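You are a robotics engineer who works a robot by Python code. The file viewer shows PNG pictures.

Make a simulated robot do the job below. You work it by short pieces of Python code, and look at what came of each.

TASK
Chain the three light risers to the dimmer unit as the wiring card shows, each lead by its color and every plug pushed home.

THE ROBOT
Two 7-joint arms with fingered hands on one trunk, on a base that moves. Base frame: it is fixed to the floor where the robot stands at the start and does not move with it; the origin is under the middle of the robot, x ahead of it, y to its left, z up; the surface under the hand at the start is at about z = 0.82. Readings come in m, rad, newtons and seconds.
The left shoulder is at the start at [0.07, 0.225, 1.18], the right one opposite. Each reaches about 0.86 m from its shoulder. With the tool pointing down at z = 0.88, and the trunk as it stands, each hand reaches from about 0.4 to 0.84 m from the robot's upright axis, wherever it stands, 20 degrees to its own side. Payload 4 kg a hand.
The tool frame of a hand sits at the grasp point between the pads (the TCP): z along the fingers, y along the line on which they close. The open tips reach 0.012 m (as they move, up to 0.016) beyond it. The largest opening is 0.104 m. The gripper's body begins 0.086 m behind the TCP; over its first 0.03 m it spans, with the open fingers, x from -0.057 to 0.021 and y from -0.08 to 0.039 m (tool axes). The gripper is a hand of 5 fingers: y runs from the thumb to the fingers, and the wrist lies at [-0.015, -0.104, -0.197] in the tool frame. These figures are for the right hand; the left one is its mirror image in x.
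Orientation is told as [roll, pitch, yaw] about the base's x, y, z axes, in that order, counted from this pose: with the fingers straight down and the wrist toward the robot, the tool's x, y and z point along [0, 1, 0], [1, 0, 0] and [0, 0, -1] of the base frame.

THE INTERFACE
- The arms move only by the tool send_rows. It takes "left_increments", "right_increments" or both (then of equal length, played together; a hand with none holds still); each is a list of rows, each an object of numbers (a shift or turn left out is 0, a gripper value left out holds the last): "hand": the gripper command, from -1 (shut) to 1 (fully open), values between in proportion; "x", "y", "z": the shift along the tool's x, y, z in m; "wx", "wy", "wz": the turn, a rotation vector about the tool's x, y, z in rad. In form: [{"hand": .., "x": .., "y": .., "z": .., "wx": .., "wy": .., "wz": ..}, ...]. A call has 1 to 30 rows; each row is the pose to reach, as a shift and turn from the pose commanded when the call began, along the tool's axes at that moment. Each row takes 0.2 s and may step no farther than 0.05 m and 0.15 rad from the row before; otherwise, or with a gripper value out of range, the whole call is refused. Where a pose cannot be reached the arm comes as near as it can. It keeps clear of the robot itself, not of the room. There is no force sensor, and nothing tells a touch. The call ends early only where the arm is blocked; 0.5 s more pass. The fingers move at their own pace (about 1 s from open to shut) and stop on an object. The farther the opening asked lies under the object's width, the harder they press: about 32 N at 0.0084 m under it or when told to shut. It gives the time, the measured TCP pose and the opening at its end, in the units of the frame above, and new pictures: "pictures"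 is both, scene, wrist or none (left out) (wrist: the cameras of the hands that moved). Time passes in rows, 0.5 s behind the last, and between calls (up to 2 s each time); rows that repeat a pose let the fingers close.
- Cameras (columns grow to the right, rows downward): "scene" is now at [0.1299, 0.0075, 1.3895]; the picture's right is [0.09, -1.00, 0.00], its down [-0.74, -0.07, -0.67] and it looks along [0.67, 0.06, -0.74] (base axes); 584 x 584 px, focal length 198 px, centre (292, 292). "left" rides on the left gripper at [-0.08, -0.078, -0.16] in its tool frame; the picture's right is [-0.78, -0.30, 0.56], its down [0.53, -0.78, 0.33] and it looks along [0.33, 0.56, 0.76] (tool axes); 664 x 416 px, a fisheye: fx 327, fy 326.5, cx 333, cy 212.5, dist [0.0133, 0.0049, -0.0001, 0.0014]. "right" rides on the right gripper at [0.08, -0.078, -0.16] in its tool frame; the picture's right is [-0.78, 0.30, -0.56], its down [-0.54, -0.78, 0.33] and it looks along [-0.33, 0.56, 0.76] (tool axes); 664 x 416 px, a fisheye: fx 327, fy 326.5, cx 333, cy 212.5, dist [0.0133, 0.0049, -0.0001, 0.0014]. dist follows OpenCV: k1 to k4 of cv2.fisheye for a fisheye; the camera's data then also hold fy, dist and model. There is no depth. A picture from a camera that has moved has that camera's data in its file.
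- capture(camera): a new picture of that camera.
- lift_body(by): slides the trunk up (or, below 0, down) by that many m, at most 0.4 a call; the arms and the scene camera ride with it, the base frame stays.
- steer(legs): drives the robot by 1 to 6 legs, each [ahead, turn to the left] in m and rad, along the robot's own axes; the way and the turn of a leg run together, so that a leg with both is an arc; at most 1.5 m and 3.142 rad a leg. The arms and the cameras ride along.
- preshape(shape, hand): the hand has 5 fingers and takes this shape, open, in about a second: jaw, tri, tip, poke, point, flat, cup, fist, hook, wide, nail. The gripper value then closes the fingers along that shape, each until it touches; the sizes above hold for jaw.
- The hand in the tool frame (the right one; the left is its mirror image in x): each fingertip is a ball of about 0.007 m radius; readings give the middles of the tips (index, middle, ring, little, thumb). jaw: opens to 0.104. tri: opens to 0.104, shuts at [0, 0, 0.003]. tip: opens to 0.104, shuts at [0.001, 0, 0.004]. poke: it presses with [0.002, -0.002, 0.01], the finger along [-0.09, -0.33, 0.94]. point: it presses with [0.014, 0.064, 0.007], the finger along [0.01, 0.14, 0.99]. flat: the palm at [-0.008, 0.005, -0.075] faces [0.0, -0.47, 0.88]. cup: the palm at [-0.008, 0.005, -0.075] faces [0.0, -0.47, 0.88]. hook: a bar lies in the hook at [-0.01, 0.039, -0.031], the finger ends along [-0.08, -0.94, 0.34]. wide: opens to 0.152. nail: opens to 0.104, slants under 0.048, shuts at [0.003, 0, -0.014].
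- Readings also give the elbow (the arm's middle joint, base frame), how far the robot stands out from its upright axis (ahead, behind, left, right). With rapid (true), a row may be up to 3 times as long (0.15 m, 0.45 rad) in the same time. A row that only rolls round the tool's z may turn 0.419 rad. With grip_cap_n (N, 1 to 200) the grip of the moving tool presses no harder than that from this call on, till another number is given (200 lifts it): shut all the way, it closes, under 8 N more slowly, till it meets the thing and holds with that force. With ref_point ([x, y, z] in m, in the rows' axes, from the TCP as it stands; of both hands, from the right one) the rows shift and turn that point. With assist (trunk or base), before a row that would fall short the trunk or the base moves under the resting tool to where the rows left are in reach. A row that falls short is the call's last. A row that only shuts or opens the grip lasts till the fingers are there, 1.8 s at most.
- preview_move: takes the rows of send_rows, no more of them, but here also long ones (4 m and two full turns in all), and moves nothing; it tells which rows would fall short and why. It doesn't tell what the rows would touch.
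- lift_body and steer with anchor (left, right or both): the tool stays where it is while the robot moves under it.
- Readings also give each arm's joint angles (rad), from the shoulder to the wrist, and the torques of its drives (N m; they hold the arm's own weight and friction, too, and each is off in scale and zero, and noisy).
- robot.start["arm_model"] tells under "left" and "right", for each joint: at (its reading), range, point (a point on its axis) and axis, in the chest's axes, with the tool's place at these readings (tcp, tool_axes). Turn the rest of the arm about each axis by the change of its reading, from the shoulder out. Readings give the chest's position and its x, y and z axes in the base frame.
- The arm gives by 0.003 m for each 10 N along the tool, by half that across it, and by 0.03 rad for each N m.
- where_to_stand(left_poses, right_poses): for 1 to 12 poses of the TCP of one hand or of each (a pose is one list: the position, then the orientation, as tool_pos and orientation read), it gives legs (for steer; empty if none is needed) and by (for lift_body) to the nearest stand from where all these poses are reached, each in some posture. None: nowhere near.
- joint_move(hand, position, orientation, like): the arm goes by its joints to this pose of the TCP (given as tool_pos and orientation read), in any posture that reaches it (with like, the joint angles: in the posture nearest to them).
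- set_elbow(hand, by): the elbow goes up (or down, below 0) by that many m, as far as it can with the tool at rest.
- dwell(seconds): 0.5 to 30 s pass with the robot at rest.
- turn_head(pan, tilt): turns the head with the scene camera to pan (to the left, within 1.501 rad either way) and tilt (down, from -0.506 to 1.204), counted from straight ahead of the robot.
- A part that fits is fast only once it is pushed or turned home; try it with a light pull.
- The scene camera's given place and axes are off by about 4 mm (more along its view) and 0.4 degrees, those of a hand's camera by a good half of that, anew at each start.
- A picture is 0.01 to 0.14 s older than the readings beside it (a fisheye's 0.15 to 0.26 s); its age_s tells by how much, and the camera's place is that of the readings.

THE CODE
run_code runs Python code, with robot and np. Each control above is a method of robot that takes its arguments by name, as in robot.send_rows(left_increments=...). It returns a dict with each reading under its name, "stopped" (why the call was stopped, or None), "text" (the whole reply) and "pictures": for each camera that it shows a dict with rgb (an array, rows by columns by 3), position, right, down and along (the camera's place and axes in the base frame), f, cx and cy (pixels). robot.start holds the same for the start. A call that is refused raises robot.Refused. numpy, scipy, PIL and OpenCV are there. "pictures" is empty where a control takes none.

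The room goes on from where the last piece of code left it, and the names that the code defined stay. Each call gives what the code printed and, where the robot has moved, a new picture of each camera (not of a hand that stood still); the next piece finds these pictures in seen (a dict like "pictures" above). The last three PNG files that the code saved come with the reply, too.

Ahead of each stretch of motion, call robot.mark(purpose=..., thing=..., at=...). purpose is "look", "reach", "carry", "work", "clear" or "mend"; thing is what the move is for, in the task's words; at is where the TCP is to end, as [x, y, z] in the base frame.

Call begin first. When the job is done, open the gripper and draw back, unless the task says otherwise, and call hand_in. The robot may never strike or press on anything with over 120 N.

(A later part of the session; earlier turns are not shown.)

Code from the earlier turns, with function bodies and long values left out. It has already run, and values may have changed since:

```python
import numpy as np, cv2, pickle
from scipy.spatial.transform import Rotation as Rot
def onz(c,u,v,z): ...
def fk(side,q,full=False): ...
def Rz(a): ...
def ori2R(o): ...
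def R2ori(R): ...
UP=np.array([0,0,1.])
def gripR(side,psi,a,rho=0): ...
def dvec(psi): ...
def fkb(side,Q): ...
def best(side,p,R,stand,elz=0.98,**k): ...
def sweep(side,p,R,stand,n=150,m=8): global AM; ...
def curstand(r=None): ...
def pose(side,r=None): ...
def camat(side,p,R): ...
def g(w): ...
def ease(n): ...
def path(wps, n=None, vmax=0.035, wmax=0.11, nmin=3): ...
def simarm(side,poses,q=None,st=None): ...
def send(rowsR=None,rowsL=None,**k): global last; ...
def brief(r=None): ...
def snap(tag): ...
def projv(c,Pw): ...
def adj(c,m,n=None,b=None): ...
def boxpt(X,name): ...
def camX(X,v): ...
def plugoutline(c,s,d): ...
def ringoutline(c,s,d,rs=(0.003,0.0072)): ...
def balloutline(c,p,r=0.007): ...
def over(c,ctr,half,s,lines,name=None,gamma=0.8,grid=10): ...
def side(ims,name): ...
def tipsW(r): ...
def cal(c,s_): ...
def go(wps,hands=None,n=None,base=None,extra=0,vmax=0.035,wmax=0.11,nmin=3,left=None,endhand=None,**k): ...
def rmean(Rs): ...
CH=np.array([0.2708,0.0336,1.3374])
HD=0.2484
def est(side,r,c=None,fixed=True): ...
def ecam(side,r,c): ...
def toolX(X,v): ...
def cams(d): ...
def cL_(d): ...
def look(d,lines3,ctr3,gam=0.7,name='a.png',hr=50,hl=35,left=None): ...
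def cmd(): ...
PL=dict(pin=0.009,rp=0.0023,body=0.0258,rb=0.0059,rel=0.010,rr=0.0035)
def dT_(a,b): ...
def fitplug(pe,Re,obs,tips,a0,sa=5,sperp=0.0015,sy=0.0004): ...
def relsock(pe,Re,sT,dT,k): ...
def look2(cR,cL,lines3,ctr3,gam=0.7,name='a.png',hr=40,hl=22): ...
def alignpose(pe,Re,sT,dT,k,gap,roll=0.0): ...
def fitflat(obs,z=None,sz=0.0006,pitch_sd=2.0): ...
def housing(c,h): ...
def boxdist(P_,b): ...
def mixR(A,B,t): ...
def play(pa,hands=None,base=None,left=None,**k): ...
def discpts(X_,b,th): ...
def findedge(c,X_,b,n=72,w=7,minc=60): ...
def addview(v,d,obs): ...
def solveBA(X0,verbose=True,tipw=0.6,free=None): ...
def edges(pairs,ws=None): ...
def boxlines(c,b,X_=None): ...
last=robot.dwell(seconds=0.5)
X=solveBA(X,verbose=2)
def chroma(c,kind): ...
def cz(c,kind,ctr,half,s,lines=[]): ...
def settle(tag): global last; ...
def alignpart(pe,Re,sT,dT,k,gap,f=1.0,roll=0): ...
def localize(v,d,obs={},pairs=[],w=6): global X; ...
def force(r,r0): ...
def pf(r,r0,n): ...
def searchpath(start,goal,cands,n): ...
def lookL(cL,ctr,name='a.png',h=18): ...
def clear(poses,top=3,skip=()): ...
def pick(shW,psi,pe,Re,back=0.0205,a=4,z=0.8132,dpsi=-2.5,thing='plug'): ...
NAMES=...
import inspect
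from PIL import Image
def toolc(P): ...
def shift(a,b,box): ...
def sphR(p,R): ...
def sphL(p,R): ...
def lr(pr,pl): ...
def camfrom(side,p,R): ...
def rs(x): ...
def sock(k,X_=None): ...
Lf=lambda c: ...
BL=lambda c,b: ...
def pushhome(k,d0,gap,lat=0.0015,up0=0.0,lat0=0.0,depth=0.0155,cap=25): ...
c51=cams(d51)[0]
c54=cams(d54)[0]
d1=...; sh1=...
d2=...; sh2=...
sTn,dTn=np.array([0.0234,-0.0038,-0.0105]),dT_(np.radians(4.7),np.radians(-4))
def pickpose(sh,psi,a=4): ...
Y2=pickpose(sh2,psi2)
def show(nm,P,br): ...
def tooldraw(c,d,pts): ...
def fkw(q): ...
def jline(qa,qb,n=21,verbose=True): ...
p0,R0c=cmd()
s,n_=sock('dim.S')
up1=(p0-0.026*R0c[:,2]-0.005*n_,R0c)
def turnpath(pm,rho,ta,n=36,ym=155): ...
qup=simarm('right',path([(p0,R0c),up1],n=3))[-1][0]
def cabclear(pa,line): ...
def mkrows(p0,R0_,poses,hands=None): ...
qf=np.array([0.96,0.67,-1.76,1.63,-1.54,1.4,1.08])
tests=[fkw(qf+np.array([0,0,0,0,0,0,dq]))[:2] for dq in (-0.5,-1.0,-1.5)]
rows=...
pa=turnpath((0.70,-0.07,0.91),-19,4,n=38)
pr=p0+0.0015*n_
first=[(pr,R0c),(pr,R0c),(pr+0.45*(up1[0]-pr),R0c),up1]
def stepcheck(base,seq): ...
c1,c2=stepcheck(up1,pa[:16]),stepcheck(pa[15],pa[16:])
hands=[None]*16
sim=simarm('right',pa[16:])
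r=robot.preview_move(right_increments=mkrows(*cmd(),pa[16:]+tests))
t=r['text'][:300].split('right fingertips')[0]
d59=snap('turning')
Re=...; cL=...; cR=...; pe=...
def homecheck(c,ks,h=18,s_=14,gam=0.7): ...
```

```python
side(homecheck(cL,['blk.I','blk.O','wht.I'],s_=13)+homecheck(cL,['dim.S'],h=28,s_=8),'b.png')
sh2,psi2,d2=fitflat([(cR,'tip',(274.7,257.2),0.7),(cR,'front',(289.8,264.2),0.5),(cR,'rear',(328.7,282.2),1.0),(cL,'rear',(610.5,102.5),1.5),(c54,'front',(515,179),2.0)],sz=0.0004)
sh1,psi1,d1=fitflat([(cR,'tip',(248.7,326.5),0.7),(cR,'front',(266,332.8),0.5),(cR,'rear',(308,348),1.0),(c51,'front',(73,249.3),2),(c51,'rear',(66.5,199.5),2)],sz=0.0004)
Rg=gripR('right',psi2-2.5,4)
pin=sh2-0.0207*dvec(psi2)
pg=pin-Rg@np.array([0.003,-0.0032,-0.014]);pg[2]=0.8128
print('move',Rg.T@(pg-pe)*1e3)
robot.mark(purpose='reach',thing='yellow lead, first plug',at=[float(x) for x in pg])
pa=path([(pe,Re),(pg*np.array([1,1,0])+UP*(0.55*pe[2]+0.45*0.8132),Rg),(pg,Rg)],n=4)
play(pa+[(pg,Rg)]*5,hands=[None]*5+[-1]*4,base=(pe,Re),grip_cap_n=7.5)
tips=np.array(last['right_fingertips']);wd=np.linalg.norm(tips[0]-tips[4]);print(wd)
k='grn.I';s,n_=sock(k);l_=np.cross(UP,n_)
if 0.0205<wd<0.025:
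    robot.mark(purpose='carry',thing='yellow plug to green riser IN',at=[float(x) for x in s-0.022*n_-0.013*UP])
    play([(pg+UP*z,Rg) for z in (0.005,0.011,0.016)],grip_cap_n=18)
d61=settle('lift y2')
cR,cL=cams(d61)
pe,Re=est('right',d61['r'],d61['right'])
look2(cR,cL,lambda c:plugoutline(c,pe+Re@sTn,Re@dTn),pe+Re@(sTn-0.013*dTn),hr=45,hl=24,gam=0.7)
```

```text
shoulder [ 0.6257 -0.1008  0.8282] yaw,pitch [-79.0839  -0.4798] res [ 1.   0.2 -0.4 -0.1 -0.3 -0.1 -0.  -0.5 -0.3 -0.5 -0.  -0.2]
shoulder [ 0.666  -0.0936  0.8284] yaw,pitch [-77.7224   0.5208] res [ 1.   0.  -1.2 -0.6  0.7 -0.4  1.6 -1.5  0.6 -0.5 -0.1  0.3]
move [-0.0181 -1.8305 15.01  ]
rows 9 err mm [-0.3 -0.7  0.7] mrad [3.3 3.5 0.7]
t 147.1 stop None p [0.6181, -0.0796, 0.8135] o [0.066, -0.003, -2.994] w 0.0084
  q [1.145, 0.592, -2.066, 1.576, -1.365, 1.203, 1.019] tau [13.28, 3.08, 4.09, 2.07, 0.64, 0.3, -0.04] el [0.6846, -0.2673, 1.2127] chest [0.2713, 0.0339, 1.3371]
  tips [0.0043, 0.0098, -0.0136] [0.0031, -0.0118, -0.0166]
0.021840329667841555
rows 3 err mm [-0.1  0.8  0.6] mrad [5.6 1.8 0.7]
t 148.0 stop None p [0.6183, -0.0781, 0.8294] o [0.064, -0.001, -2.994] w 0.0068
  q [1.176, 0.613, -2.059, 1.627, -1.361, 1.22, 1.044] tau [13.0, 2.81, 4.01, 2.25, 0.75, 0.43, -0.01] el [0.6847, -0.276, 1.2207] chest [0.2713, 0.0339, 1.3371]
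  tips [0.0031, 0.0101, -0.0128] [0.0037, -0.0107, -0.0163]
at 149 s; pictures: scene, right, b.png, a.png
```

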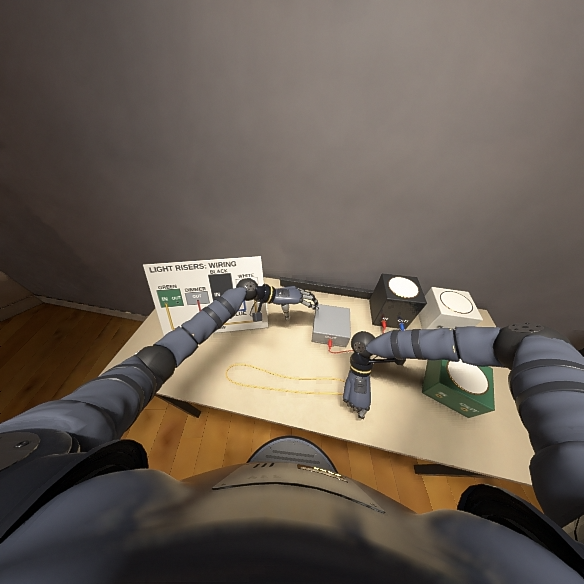

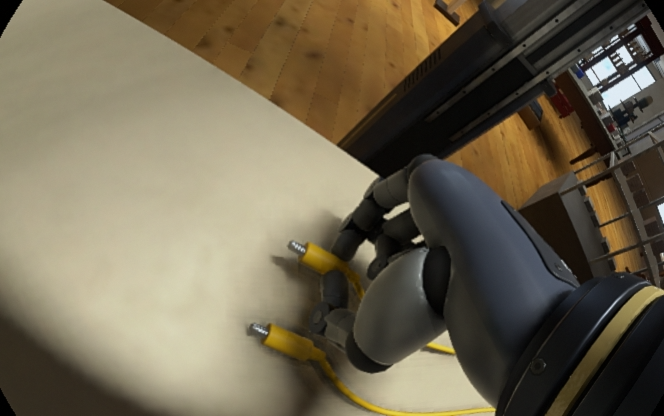

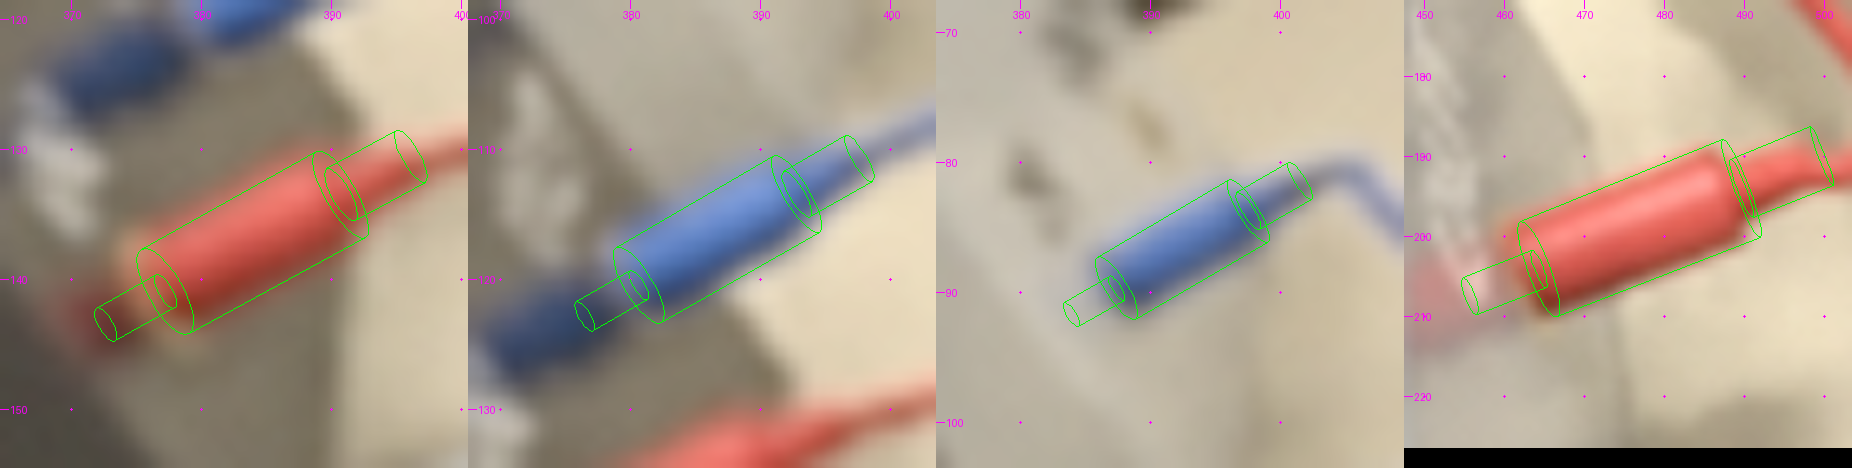

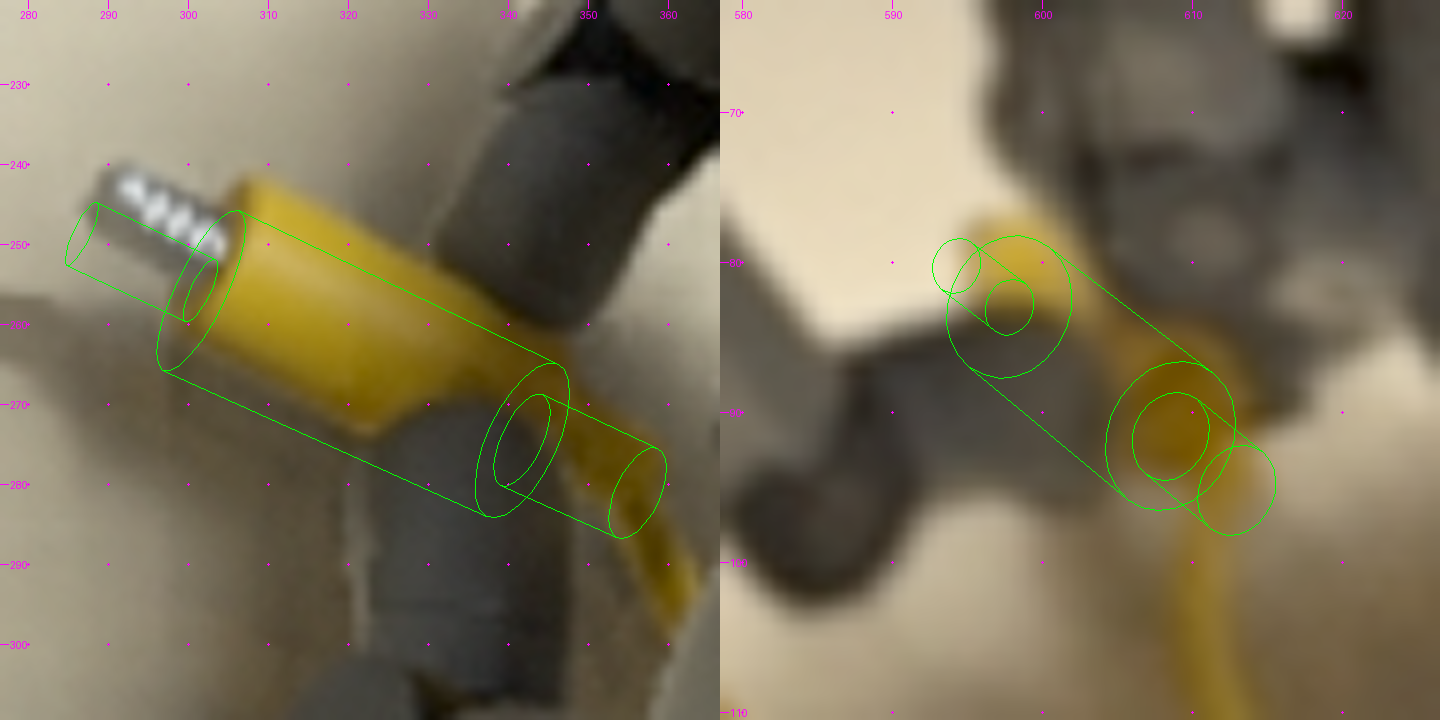

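```python
obs=[(cR,'tip',(288.7,242.3),0.7),(cR,'front',(303.3,250.6),0.5),(cR,'rear',(343,270.7),1.0),(cR,'tail',(354.5,277.5),1.5),(cL,'front',(598.5,81.3),1.0),(cL,'rear',(608.5,90.3),1.0)]
sT,dT=fitplug(pe,Re,obs,last['right_fingertips'],4.2,2.5,0.002)
look2(cR,cL,lambda c:plugoutline(c,pe+Re@sT,Re@dT),pe+Re@(sT-0.013*dT),hr=45,hl=24,gam=0.7)
cS=robot.capture(camera='scene')['pictures']['scene']
print('table edge',[np.round(onz(cS,u,v,0.8235),3) for u,v in ((215,408),(340,439),(440,461),(530,481))])
for gp in (0.07,0.08,0.09):
    goal=alignpose(pe,Re,sT,dT,k,gp,15);c=camfrom('right',*goal)
    print(gp,np.round(goal[0],3),'cam ahead',round((s-c['position'])@n_,3),np.round(projv(c,s)[0]))
goal=alignpose(pe,Re,sT,dT,k,0.075,15);fin=alignpose(pe,Re,sT,dT,k,-0.012,15)
w1=(pe+np.array([-0.006,-0.06,0.028]),mixR(Re,goal[1],0.28))
pa=path([(pe,Re),w1,goal],n=14)
print(clear(pa,3),clear([fin],2),stepcheck((pe,Re),pa))
for x in simarm('right',pa+path([goal,fin],n=5))[::3]: print(np.round(x[0],2),round(x[1],4),round(x[2],2),np.round(x[3],2))
print(robot.preview_move(right_increments=mkrows(pe,Re,pa+[fin]))['text'][:200])
```

```text
shoulder [ 0.0243 -0.0013 -0.0121] pitch,yaw [ 3.0548 -2.4597] sd [0.31 0.4  0.74] [1.6 1. ] res [ 0.   0.5 -0.2 -0.5 -0.6  0.1  1.3  0.3  0.4 -0.6  0.9 -0.3 -0.3  0.7
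 -0.5] grip behind 0.021 off [-0.0001 -0.0001  0.0013]
table edge [array([0.456, 0.359, 0.824]), array([ 0.511, -0.036,  0.824]), array([ 0.556, -0.308,  0.824]), array([ 0.591, -0.526,  0.824])]
0.07 [ 0.618 -0.289  0.848] cam ahead 0.027 [170. 176.]
0.08 [ 0.608 -0.287  0.848] cam ahead 0.037 [153. 166.]
0.09 [ 0.598 -0.285  0.848] cam ahead 0.047 [137. 156.]
[('table', (0.0325, 'rng')), ('grn', (0.0864, 'cam')), ('dim', (0.114, 'wrist'))] [('grn', (0.002, 'mcp')), ('table', (0.0402, 'rng'))] (np.float64(0.11), np.float64(0.019), np.float64(1.19))
[ 1.18  0.64 -2.06  1.67 -1.4   1.24  1.03] 0.0 0.51 [ 0.68 -0.28  1.22]
[ 1.22  0.77 -2.07  1.85 -1.56  1.31  0.92] 0.0 0.5 [ 0.67 -0.32  1.24]
[ 1.22  0.93 -2.12  1.98 -1.81  1.34  0.7 ] 0.0 0.45 [ 0.65 -0.36  1.25]
[ 1.19  1.12 -2.15  2.08 -2.1   1.33  0.42] 0.0 0.41 [ 0.61 -0.41  1.27]
[ 1.12  1.27 -2.14  2.11 -2.32  1.27  0.17] 0.0 0.4 [ 0.56 -0.44  1.28]
[ 1.09  1.3  -2.05  2.03 -2.3   1.24  0.02] 0.0 0.48 [ 0.56 -0.45  1.28]
[ 1.1   1.26 -1.96  1.88 -2.19  1.23 -0.14] 0.0 0.61 [ 0.57 -0.44  1.28]
every row is in reach
right fingertips at the last pose, as now bent (base frame): [[0.698, -0.32, 0.86], [0.684, -0.315, 0.906], [0.669, -0.311, 0.912], [0.657, -0.308, 0.917], [0.703, -0.301, 0.867]
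at 149 s; pictures: scene, a.png
```

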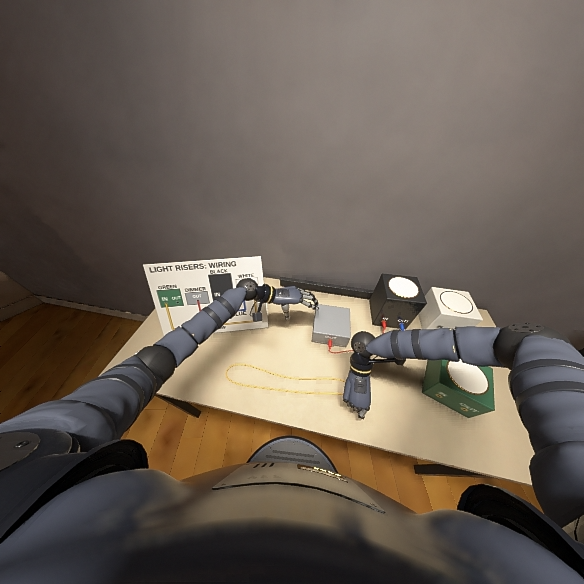

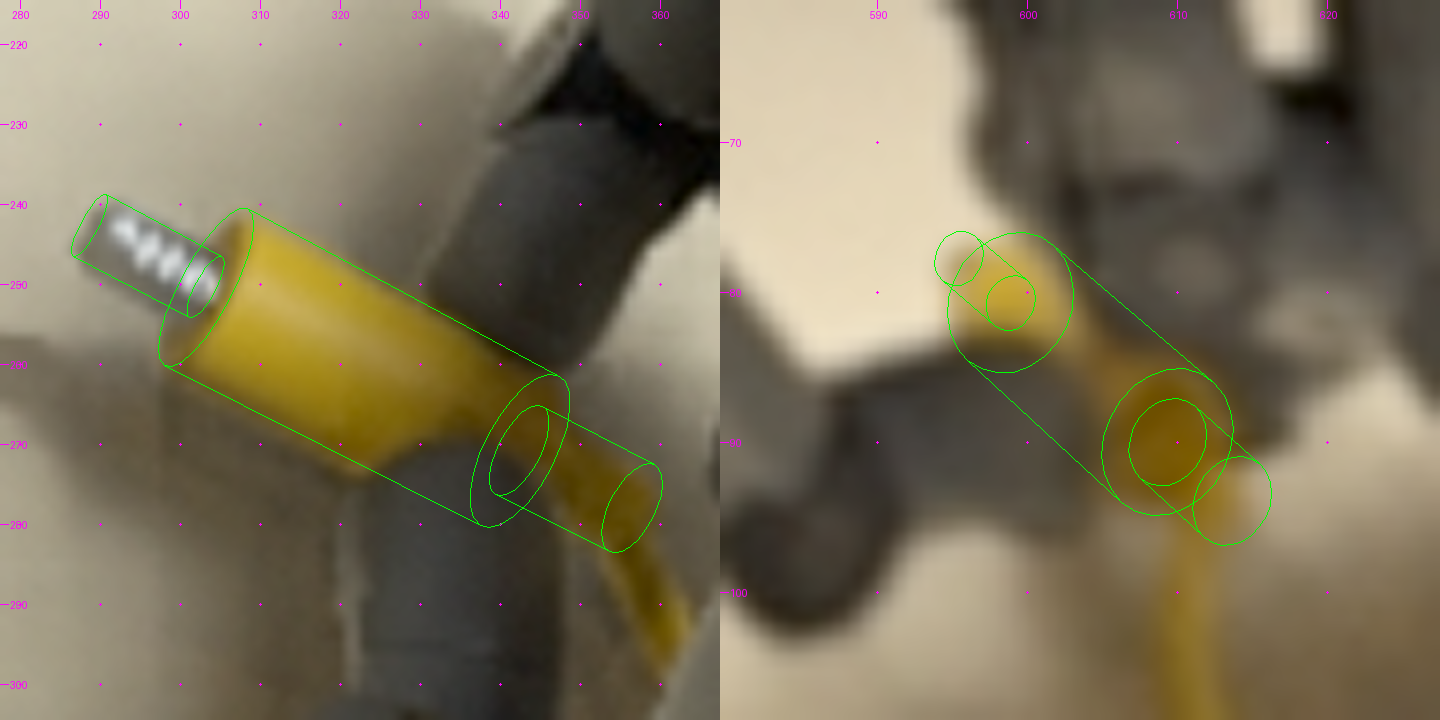

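```python
robot.mark(purpose='carry',thing='yellow plug to green riser IN',at=[float(x) for x in goal[0]])
play(pa,base=(pe,Re))
d62=settle('pre gI')
cR,cL=cams(d62)
pe,Re=est('right',d62['r'],d62['right']);relsock(pe,Re,sT,dT,k)
a=over(cR,projv(cR,s)[0],24,12,ringoutline(cR,s,n_,(0.003,0.008)),gamma=0.8,grid=5)
b=over(cR,projv(cR,pe+Re@(sT-0.013*dT))[0],48,6,plugoutline(cR,pe+Re@sT,Re@dT),gamma=0.8)
c=over(cL,projv(cL,s-0.045*n_)[0],32,12,ringoutline(cL,s,n_,(0.003,0.008))+plugoutline(cL,pe+Re@sT,Re@dT),gamma=0.8,grid=5)
side([a,b,c],'a.png')
Image.fromarray(d62['left']['rgb']).resize((1328,832),Image.LANCZOS).save('b.png')
```

```text
rows 14 err mm [ 1.4 -1.6  0.4] mrad [-4.1 -5.6  2.7]
t 151.9 stop None p [0.6145, -0.2894, 0.8485] o [0.049, 0.247, -1.83] w 0.0068
  q [1.136, 1.297, -2.176, 2.119, -2.372, 1.243, 0.14] tau [5.76, 5.34, 2.66, 3.1, 0.19, 0.49, 0.05] el [0.5601, -0.446, 1.2807] chest [0.2716, 0.034, 1.3368]
  tips [0.0042, 0.0104, -0.0133] [0.0037, -0.0107, -0.0163]
tip rel socket: along -73.7 left -0.8 up 1.0 mm; yaw 0.1 pitch 0.3 deg
at 152 s; pictures: scene, right, a.png, b.png
```

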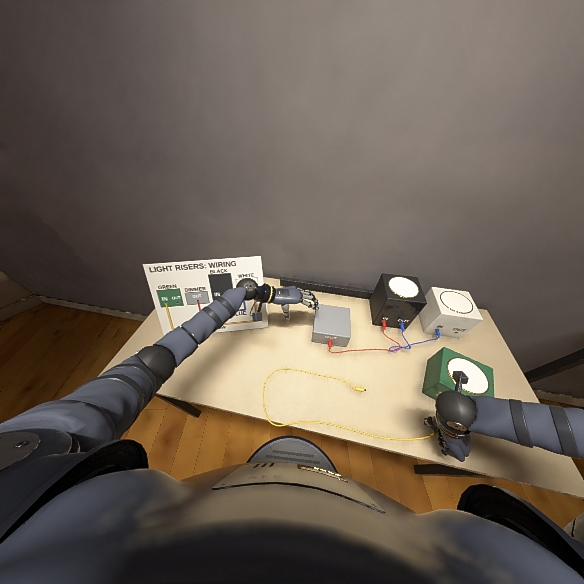

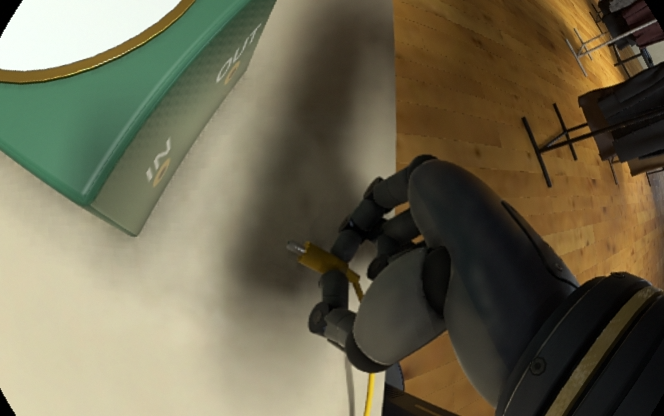

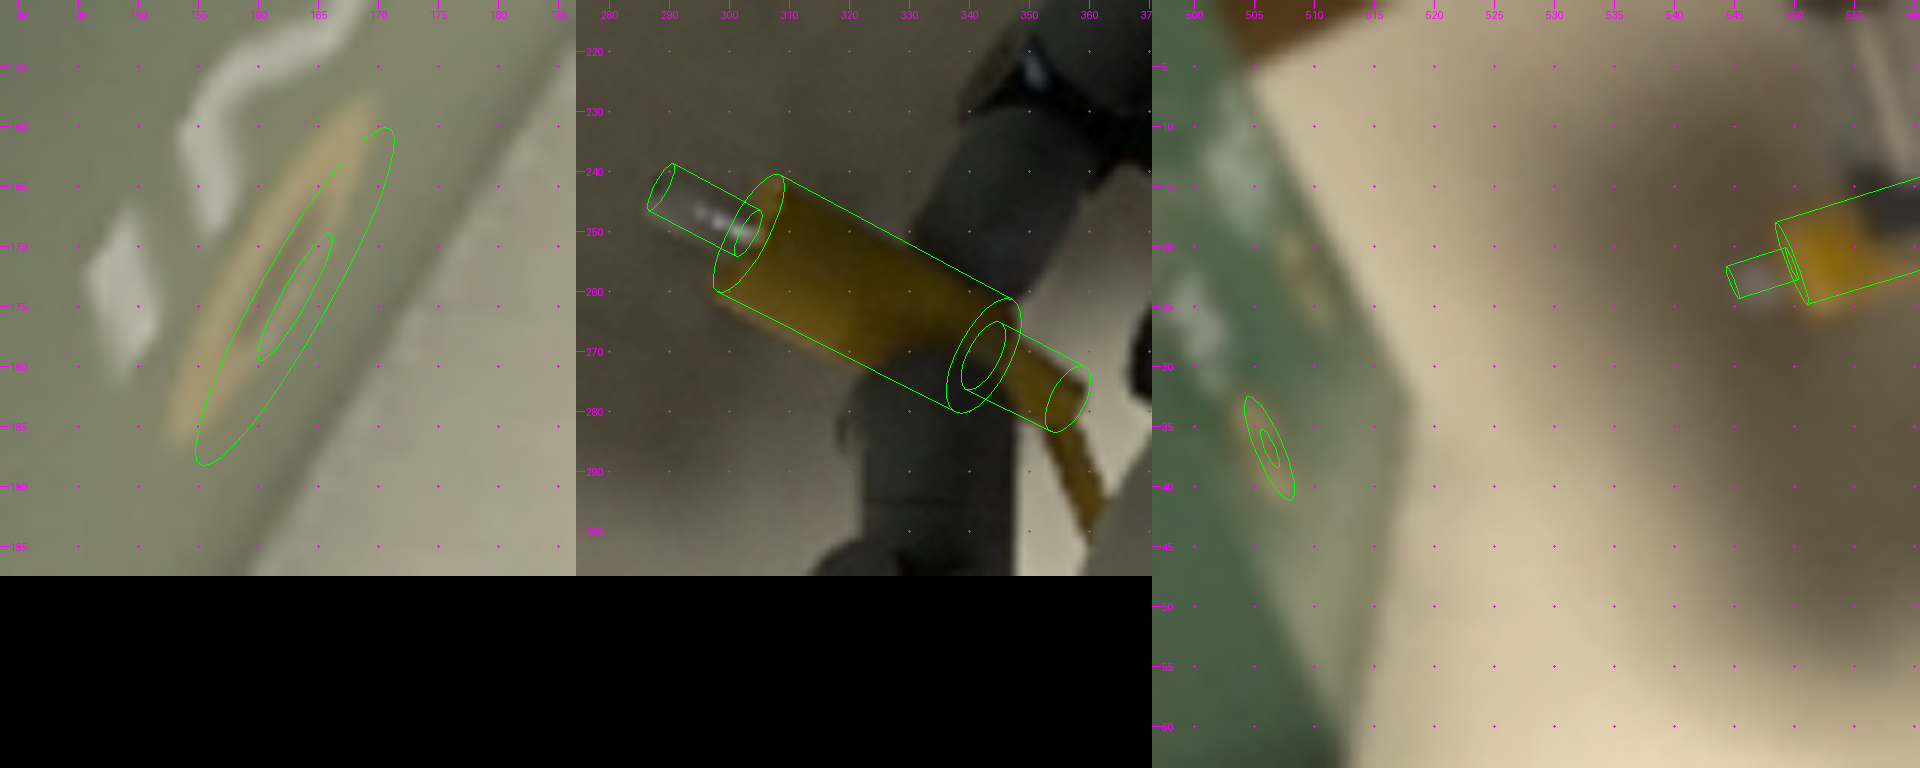

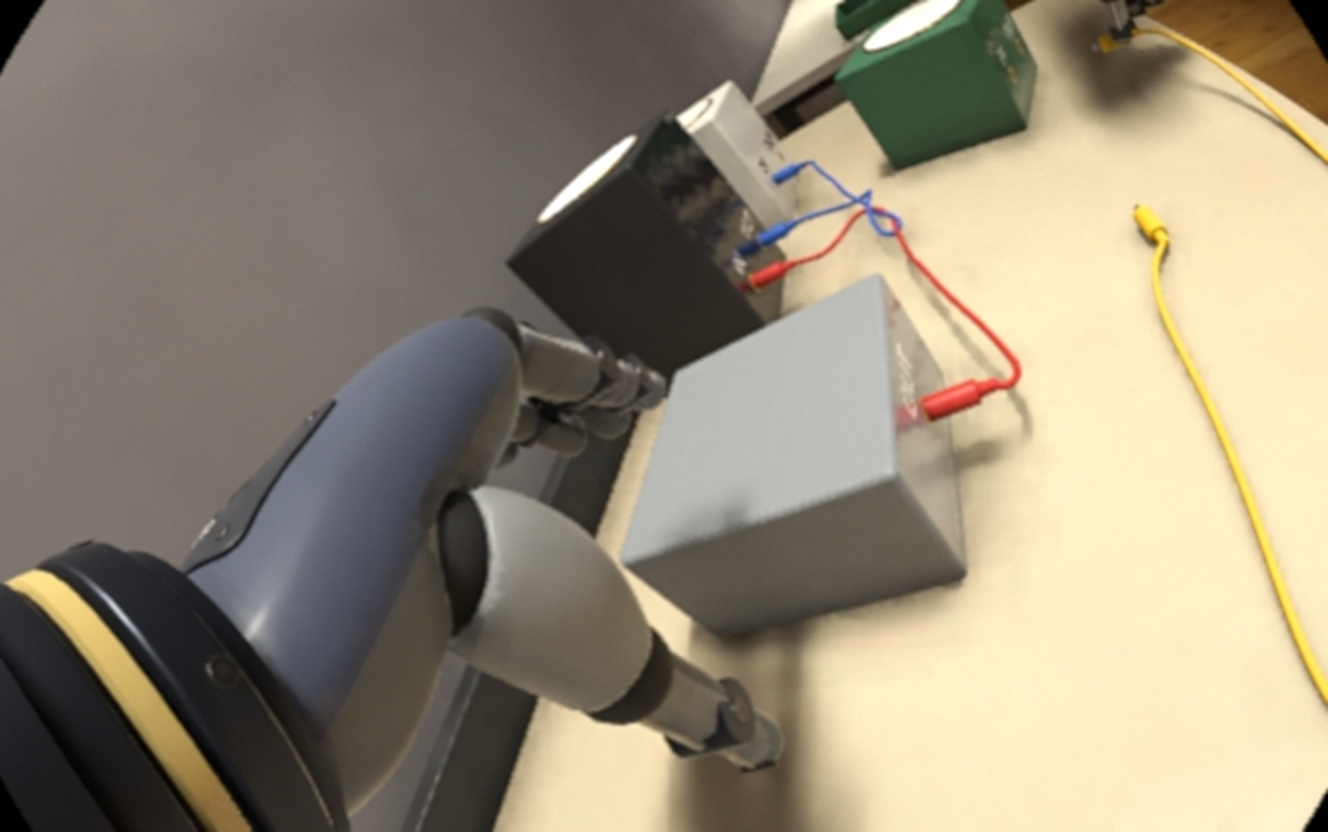

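```python
side([over(cR,projv(cR,sock('grn.O')[0])[0],24,12,ringoutline(cR,*sock('grn.O'),(0.003,0.008)),gamma=0.8,grid=5),over(cR,(130,120),130,4,BL(cR,'grn'),gamma=0.8,grid=20)],'b.png')
pe0,Re0=pe,Re
pe,Re=localize('R62',d62,{},['grn'],w=10)
c=camX(X,'R62');print('shift',(pe-pe0)*1e3,Rot.from_matrix(Re@Re0.T).as_rotvec()*1e3,projv(c,s),projv(c,sock('grn.O')[0]))
relsock(pe,Re,sT,dT,k)
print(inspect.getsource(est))
for nm,(p_,R_) in (('read',pose('right',d62['r'])),('loc',(pe,Re)),('est',(pe0,Re0))): print(nm,np.round(p_,4),np.round(R2ori(R_),4))
pf_,Rf_=fk('right',d62['r']['right_joint angles']);print('fk',np.round(Rz(HD)@pf_+CH,4),np.round(R2ori(Rz(HD)@Rf_),4))
```

```text
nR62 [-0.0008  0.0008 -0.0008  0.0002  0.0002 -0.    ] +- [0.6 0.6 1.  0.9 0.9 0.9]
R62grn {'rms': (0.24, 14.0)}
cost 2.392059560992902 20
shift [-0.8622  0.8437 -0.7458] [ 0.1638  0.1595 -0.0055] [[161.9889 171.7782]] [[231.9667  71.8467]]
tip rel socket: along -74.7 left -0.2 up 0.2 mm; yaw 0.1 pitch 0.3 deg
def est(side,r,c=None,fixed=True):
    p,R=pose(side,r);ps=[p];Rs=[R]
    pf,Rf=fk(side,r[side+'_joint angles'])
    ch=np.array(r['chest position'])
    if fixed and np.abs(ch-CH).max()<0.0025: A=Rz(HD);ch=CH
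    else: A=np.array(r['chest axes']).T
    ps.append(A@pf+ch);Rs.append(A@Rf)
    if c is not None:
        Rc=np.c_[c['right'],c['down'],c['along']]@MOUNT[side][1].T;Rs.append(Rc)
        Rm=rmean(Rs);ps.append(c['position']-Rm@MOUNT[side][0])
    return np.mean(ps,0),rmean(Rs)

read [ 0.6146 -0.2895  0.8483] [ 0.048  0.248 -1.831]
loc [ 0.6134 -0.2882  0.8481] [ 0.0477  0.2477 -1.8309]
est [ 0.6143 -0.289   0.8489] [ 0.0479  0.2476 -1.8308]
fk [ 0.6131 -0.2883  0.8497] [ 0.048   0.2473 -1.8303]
at 152 s; pictures: b.png
```

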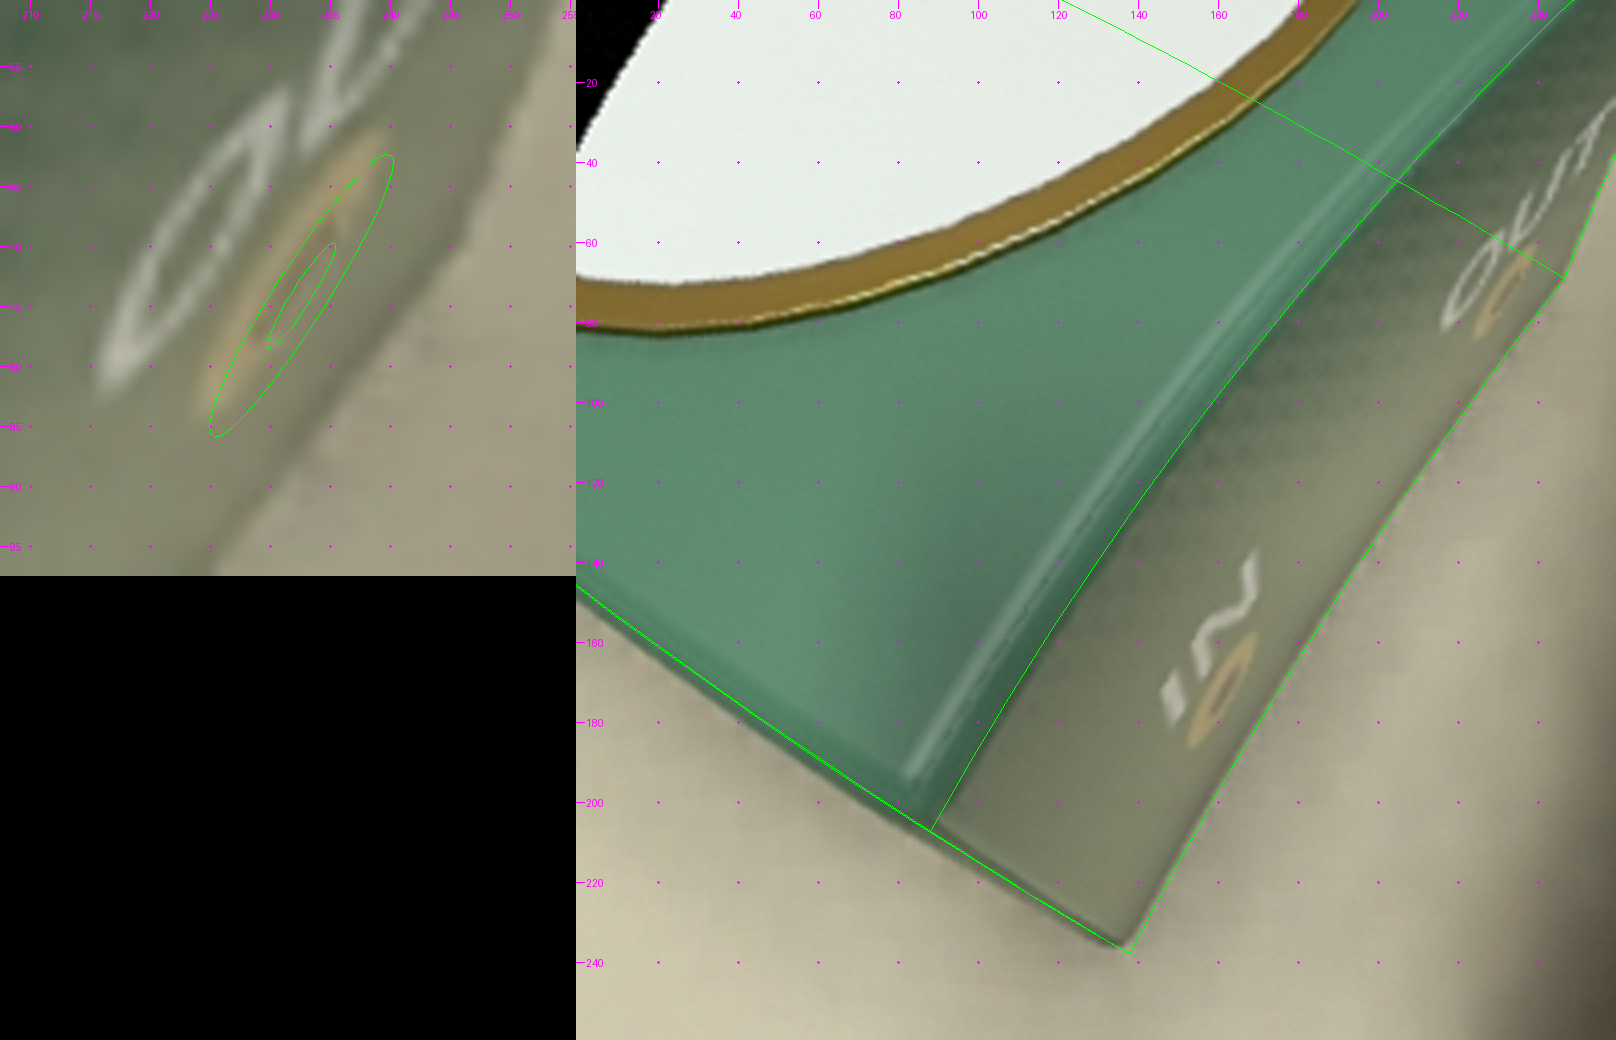

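```python
pe,Re=localize('R62',d62,{'grn.I':(161.2,171.8),'grn.O':(231.2,72.2)},['grn'],w=6)
c=camX(X,'R62')
obs=[(c,'tip',(288,243.5),0.7),(c,'front',(302.7,251.3),0.5),(c,'tail',(355.5,278.7),1.2),(cL,'tip',(545.7,23.7),0.8),(cL,'front',(550.6,22.3),0.6)]
sT,dT=fitplug(pe,Re,obs,last['right_fingertips'],3.8,1.5,0.0015)
relsock(pe,Re,sT,dT,k)
goal=alignpose(pe,Re,sT,dT,k,0.0025,0)
Rn=Rot.from_rotvec(-l_*np.radians(1.0)).as_matrix()@goal[1]
goal=(s-0.0025*n_-Rn@(sT+PL['pin']*dT),Rn);relsock(*goal,sT,dT,k)
print(clear([goal,(goal[0]+0.0145*n_,Rn)],3))
robot.mark(purpose='carry',thing='yellow plug to green riser IN',at=[float(x) for x in goal[0]])
play(path([(pe,Re),goal],n=7),base=(pe,Re))
d63=settle('mouth gI')
cR,cL=cams(d63)
pe0,Re0=est('right',d63['r'],d63['right']);relsock(pe0,Re0,sT,dT,k)
pe,Re=localize('R63',d63,{},['grn'],w=10);relsock(pe,Re,sT,dT,k)
lookL(cL,projv(cL,s-0.008*n_)[0],h=15)
```

```text
nR62 [-0.0012  0.0008 -0.0004 -0.0001  0.0003  0.0002] +- [0.2 0.2 0.3 0.9 0.9 0.9]
R62grn {'rms': (0.28, 14.0)}
cost 3.0048039663941637 24
shoulder [ 0.0242 -0.0015 -0.0114] pitch,yaw [ 3.5679 -3.033 ] sd [0.29 0.34 0.59] [1.2 1. ] res [ 0.   0.1 -0.2 -0.4  0.6 -0.6  0.3 -0.1  0.5 -0.5 -0.8  1.4 -0.2] grip behind 0.0205 off [-0.0001 -0.0003  0.0021]
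tip rel socket: along -75.1 left 0.1 up -0.1 mm; yaw 0.8 pitch -0.1 deg
tip rel socket: along -2.5 left 0.0 up 0.0 mm; yaw 0.0 pitch 1.0 deg
[('grn', (0.0036, 'mcp')), ('table', (0.0395, 'rng')), ('blk', (0.1805, 'cam'))]
rows 7 err mm [1.8 1.1 0.6] mrad [6.5 2.1 3.2]
t 154.2 stop None p [0.686, -0.3026, 0.8486] o [0.063, 0.254, -1.838] w 0.0068
  q [1.19, 1.262, -2.101, 1.932, -2.227, 1.203, -0.044] tau [8.21, 6.11, 3.68, 1.91, -0.04, 0.42, 0.02] el [0.5736, -0.4417, 1.2831] chest [0.2715, 0.0338, 1.3368]
  tips [0.0042, 0.0104, -0.0133] [0.0037, -0.0107, -0.0163]
tip rel socket: along -1.2 left 0.6 up 0.8 mm; yaw 0.3 pitch 0.9 deg
nR63 [-0.0011  0.0009 -0.0003  0.0001  0.0001 -0.0001] +- [0.2 0.2 0.3 0.9 0.9 0.9]
R63grn {'rms': (0.25, 45.0)}
cost 2.495859563935857 51
tip rel socket: along -2.5 left 1.2 up 0.5 mm; yaw 0.3 pitch 0.9 deg
at 155 s; pictures: scene, right, a.png
```

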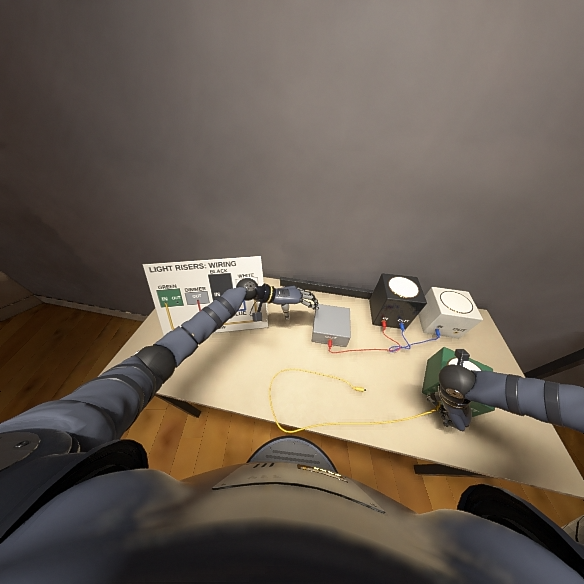

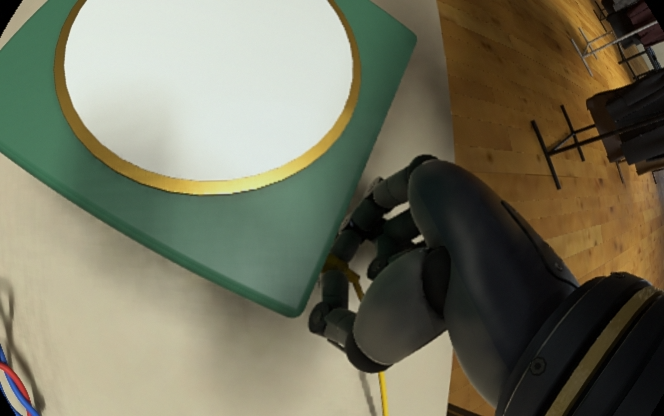

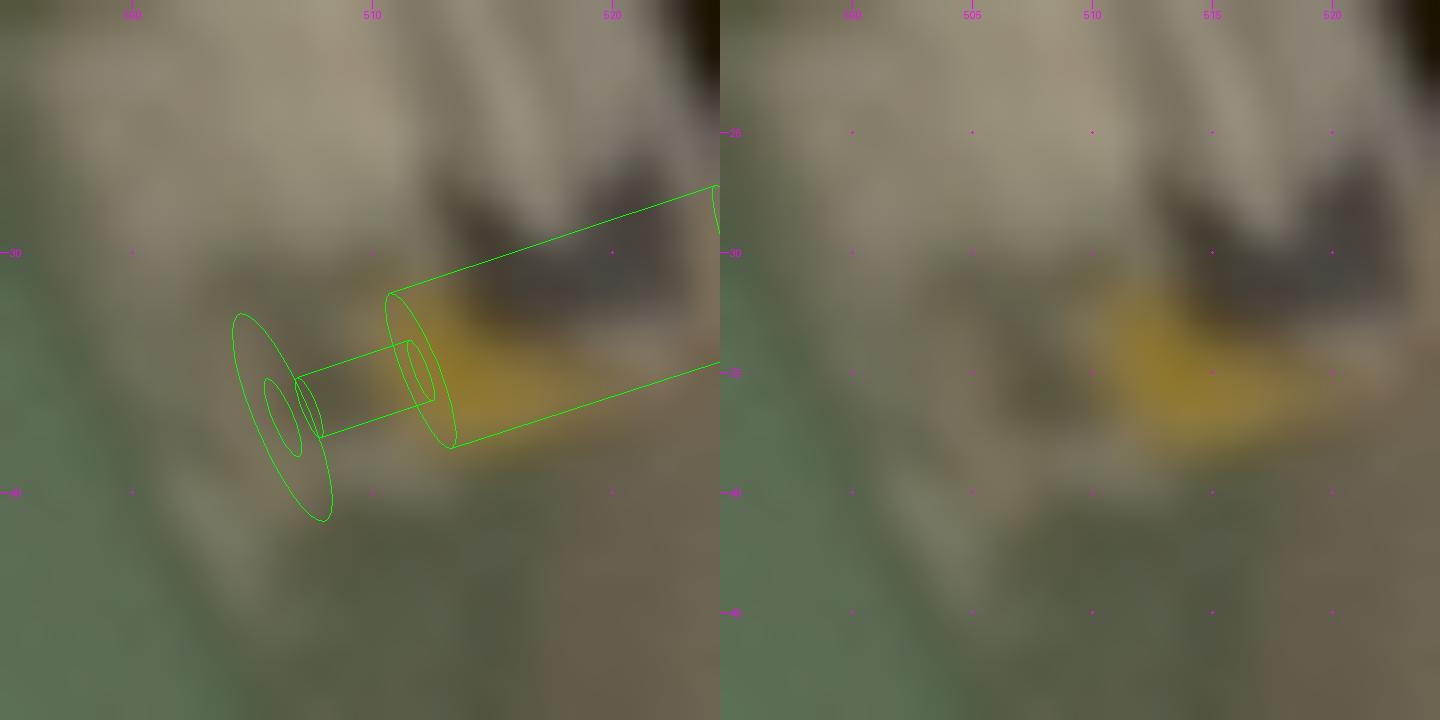

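```python
def pushhome(k,d0,gap,lat=0.0015,up0=0.0,lat0=0.0,depth=0.0155,cap=25,up=0.0007):
    s,n=sock(k);l=np.cross(UP,n);p0,R=cmd();e0=est('right',d0['r'])[0]
    def st():
        F,_=force(last,d0['r']);tr=(est('right',last)[0]-e0)
        print('   >> force %.1f (left %.1f up %.1f)  depth %.1f left %.1f up %.1f'%(F@n,F@l,F[2],(tr@n-gap)*1e3,tr@l*1e3,tr[2]*1e3));return F@n,tr@n-gap
    robot.mark(purpose='work',thing='push plug home in '+NAMES[k],at=[float(x) for x in p0+(gap+0.01)*n])
    pc=p0+lat0*l+up0*UP
    seq=[pc+(gap+t)*n+u*lat*l for t,u in ((-0.0012,0),(0.0015,0),(0.0042,0.1),(0.0062,0.2))];p1=seq[-1]
    play([(p,R) for p in seq]);f,dep=st()
    if f>8 or dep<0.002: return False
    p2=pc+(gap+depth)*n+lat*l+up*UP
    play([(p1+(p2-p1)*t,R) for t in (0.25,0.55,0.82,1.0)],grip_cap_n=cap);f,dep=st()
    return True
ok=pushhome(k,d63,0.0025,lat=0.0007,up0=-0.0004,lat0=-0.0011,depth=0.017);print(ok)
d64=snap('home gI');cR,cL=cams(d64)
pe,Re=localize('R64',d64,{},['grn'],w=10);relsock(pe,Re,sT,dT,k)
c0=projv(cL,s-0.008*n_)[0]
side([over(d63['left'],c0,15,22,[],gamma=0.7,grid=5),over(cL,c0,15,22,ringoutline(cL,s,n_,(0.008,)),gamma=0.7,grid=5),over(cR,(340,272),30,11,[],gamma=0.5,grid=10)],'a.png')
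```

```text
rows 4 err mm [-2.6  0.9 -0.8] mrad [4.8 3.6 3.4]
t 155.9 stop None p [0.6899, -0.3057, 0.8468] o [0.062, 0.252, -1.838] w 0.0067
  q [1.192, 1.257, -2.096, 1.909, -2.213, 1.196, -0.065] tau [9.84, 5.97, 4.97, 0.14, -0.98, 0.25, 0.11] el [0.5735, -0.4399, 1.2832] chest [0.2702, 0.0337, 1.3373]
  tips [0.0036, 0.0096, -0.0127] [0.0024, -0.0106, -0.0155]
   >> force 5.4 (left -0.1 up -0.7)  depth 2.8 left -1.6 up -1.6
rows 4 err mm [-4.6 -0.4  0.4] mrad [3.6 2.9 2.2]
t 157.0 stop None p [0.6986, -0.3088, 0.8487] o [0.063, 0.251, -1.839] w 0.0055
  q [1.197, 1.25, -2.087, 1.883, -2.194, 1.194, -0.089] tau [12.38, 4.79, 7.04, -1.36, -1.77, -0.07, 0.21] el [0.5734, -0.4403, 1.2847] chest [0.27, 0.0343, 1.3367]
  tips [0.0036, 0.0096, -0.0127] [0.0004, -0.0098, -0.016]
   >> force 10.1 (left 0.8 up -0.3)  depth 11.8 left -2.3 up -0.5
True
nR64 [-0.002   0.001   0.0005  0.      0.0001 -0.0001] +- [0.2 0.2 0.3 0.9 0.9 0.9]
R64grn {'rms': (0.25, 43.0)}
cost 4.163072895630862 49
tip rel socket: along 10.9 left -0.8 up 0.3 mm; yaw 0.1 pitch 0.7 deg
at 157 s; pictures: scene, right, a.png
```

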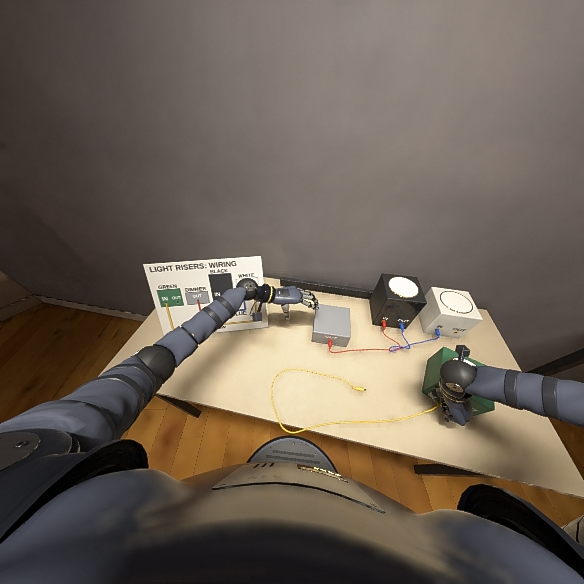

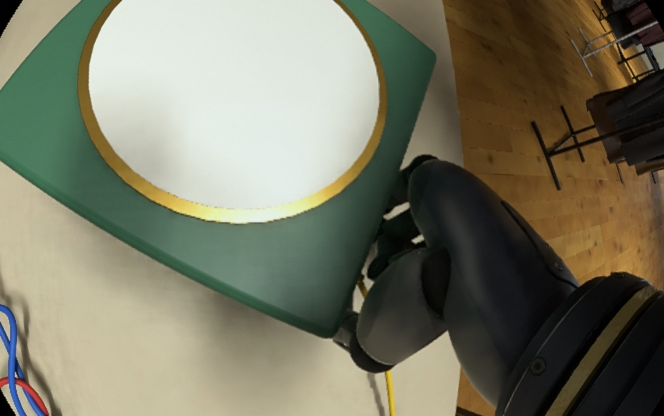

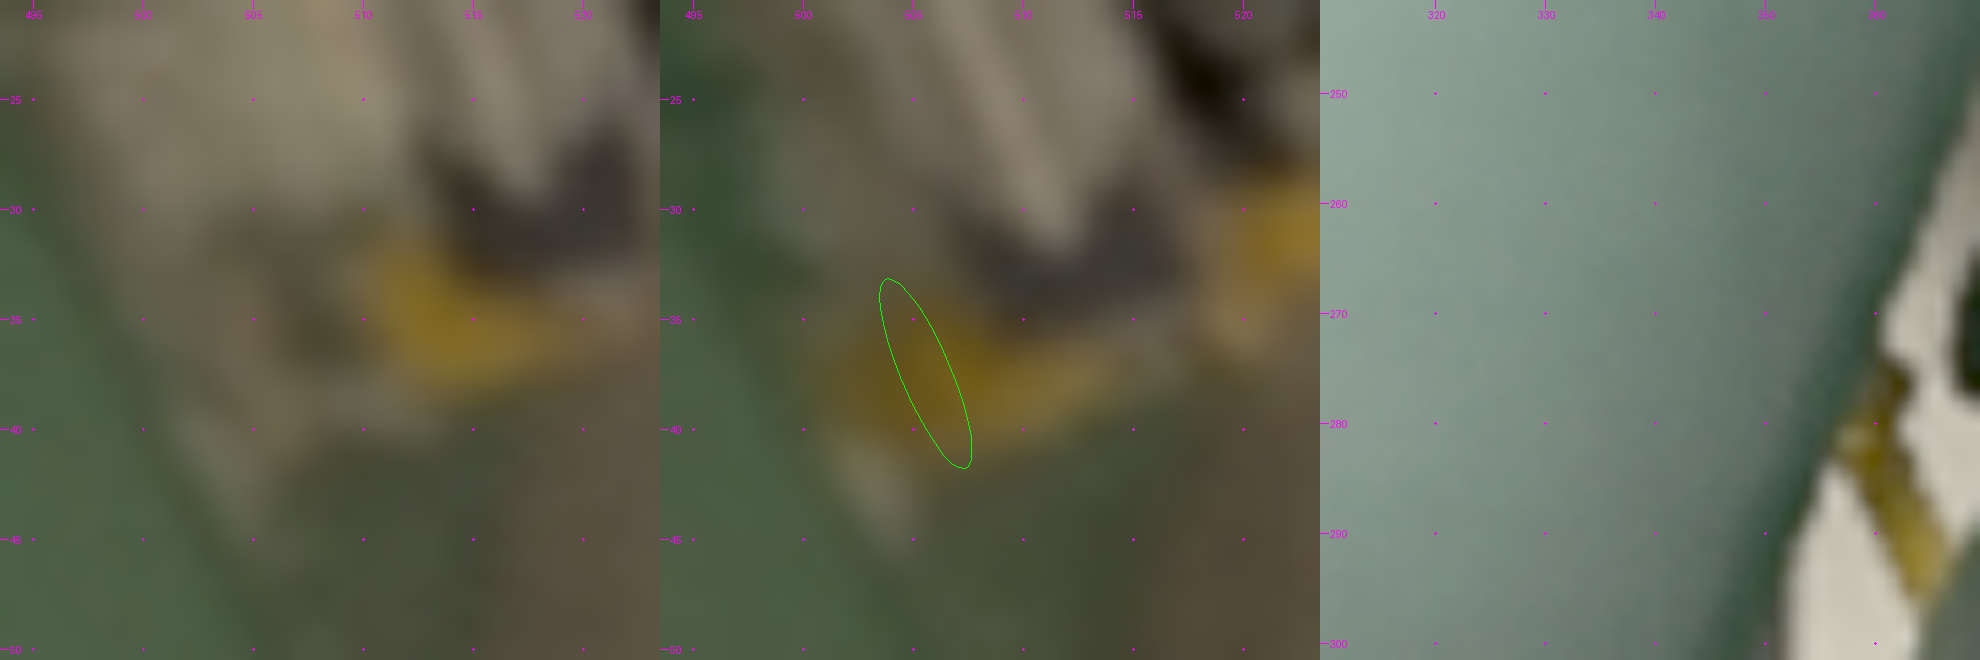

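```python
p0,R=cmd()
p1=p0-0.0086*n_-0.0004*l_-0.0006*UP
robot.mark(purpose='work',thing='light pull on yellow plug in green riser IN',at=[float(x) for x in p1])
play([(p0+(p1-p0)*t,R) for t in (0.4,0.8,1.0)])
pf(last,d63['r'],n_)
d65=snap('pull gI');cR,cL=cams(d65)
pe,Re=localize('R65',d65,{},['grn'],w=10);relsock(pe,Re,sT,dT,k)
side([over(d64['left'],c0,15,22,[],gamma=0.7,grid=5),over(cL,c0,15,22,ringoutline(cL,s,n_,(0.008,)),gamma=0.7,grid=5),over(cR,(355,280),30,11,[],gamma=0.5,grid=10)],'a.png')
side([over(cL,(578,115),28,14,plugoutline(cL,sh1,d1),gamma=0.9,grid=5)],'b.png')
```

```text
rows 3 err mm [2.9 0.5 0.4] mrad [ 3.2 -2.   0.9]
t 157.9 stop None p [0.6976, -0.3064, 0.8481] o [0.068, 0.252, -1.839] w 0.0055
  q [1.192, 1.255, -2.086, 1.897, -2.206, 1.197, -0.075] tau [6.78, 5.7, 3.06, 2.67, 0.46, 0.42, -0.08] el [0.5735, -0.4412, 1.2833] chest [0.2715, 0.033, 1.3377]
  tips [0.0036, 0.0096, -0.0127] [0.0017, -0.0105, -0.0165]
hand pushes: along -2.5 left 0.6 up 0.7 N [-0.1 -0.2 -0.3  0.4 -0.2  0.   0.7]
nR65 [-0.0005  0.0004  0.0001  0.0001  0.0001 -0.0001] +- [0.2 0.2 0.3 0.9 0.9 0.9]
R65grn {'rms': (0.22, 44.0)}
cost 0.8556313134951075 50
tip rel socket: along 10.3 left -0.0 up 0.5 mm; yaw 0.1 pitch 1.0 deg
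at 158 s; pictures: scene, a.png, b.png
```

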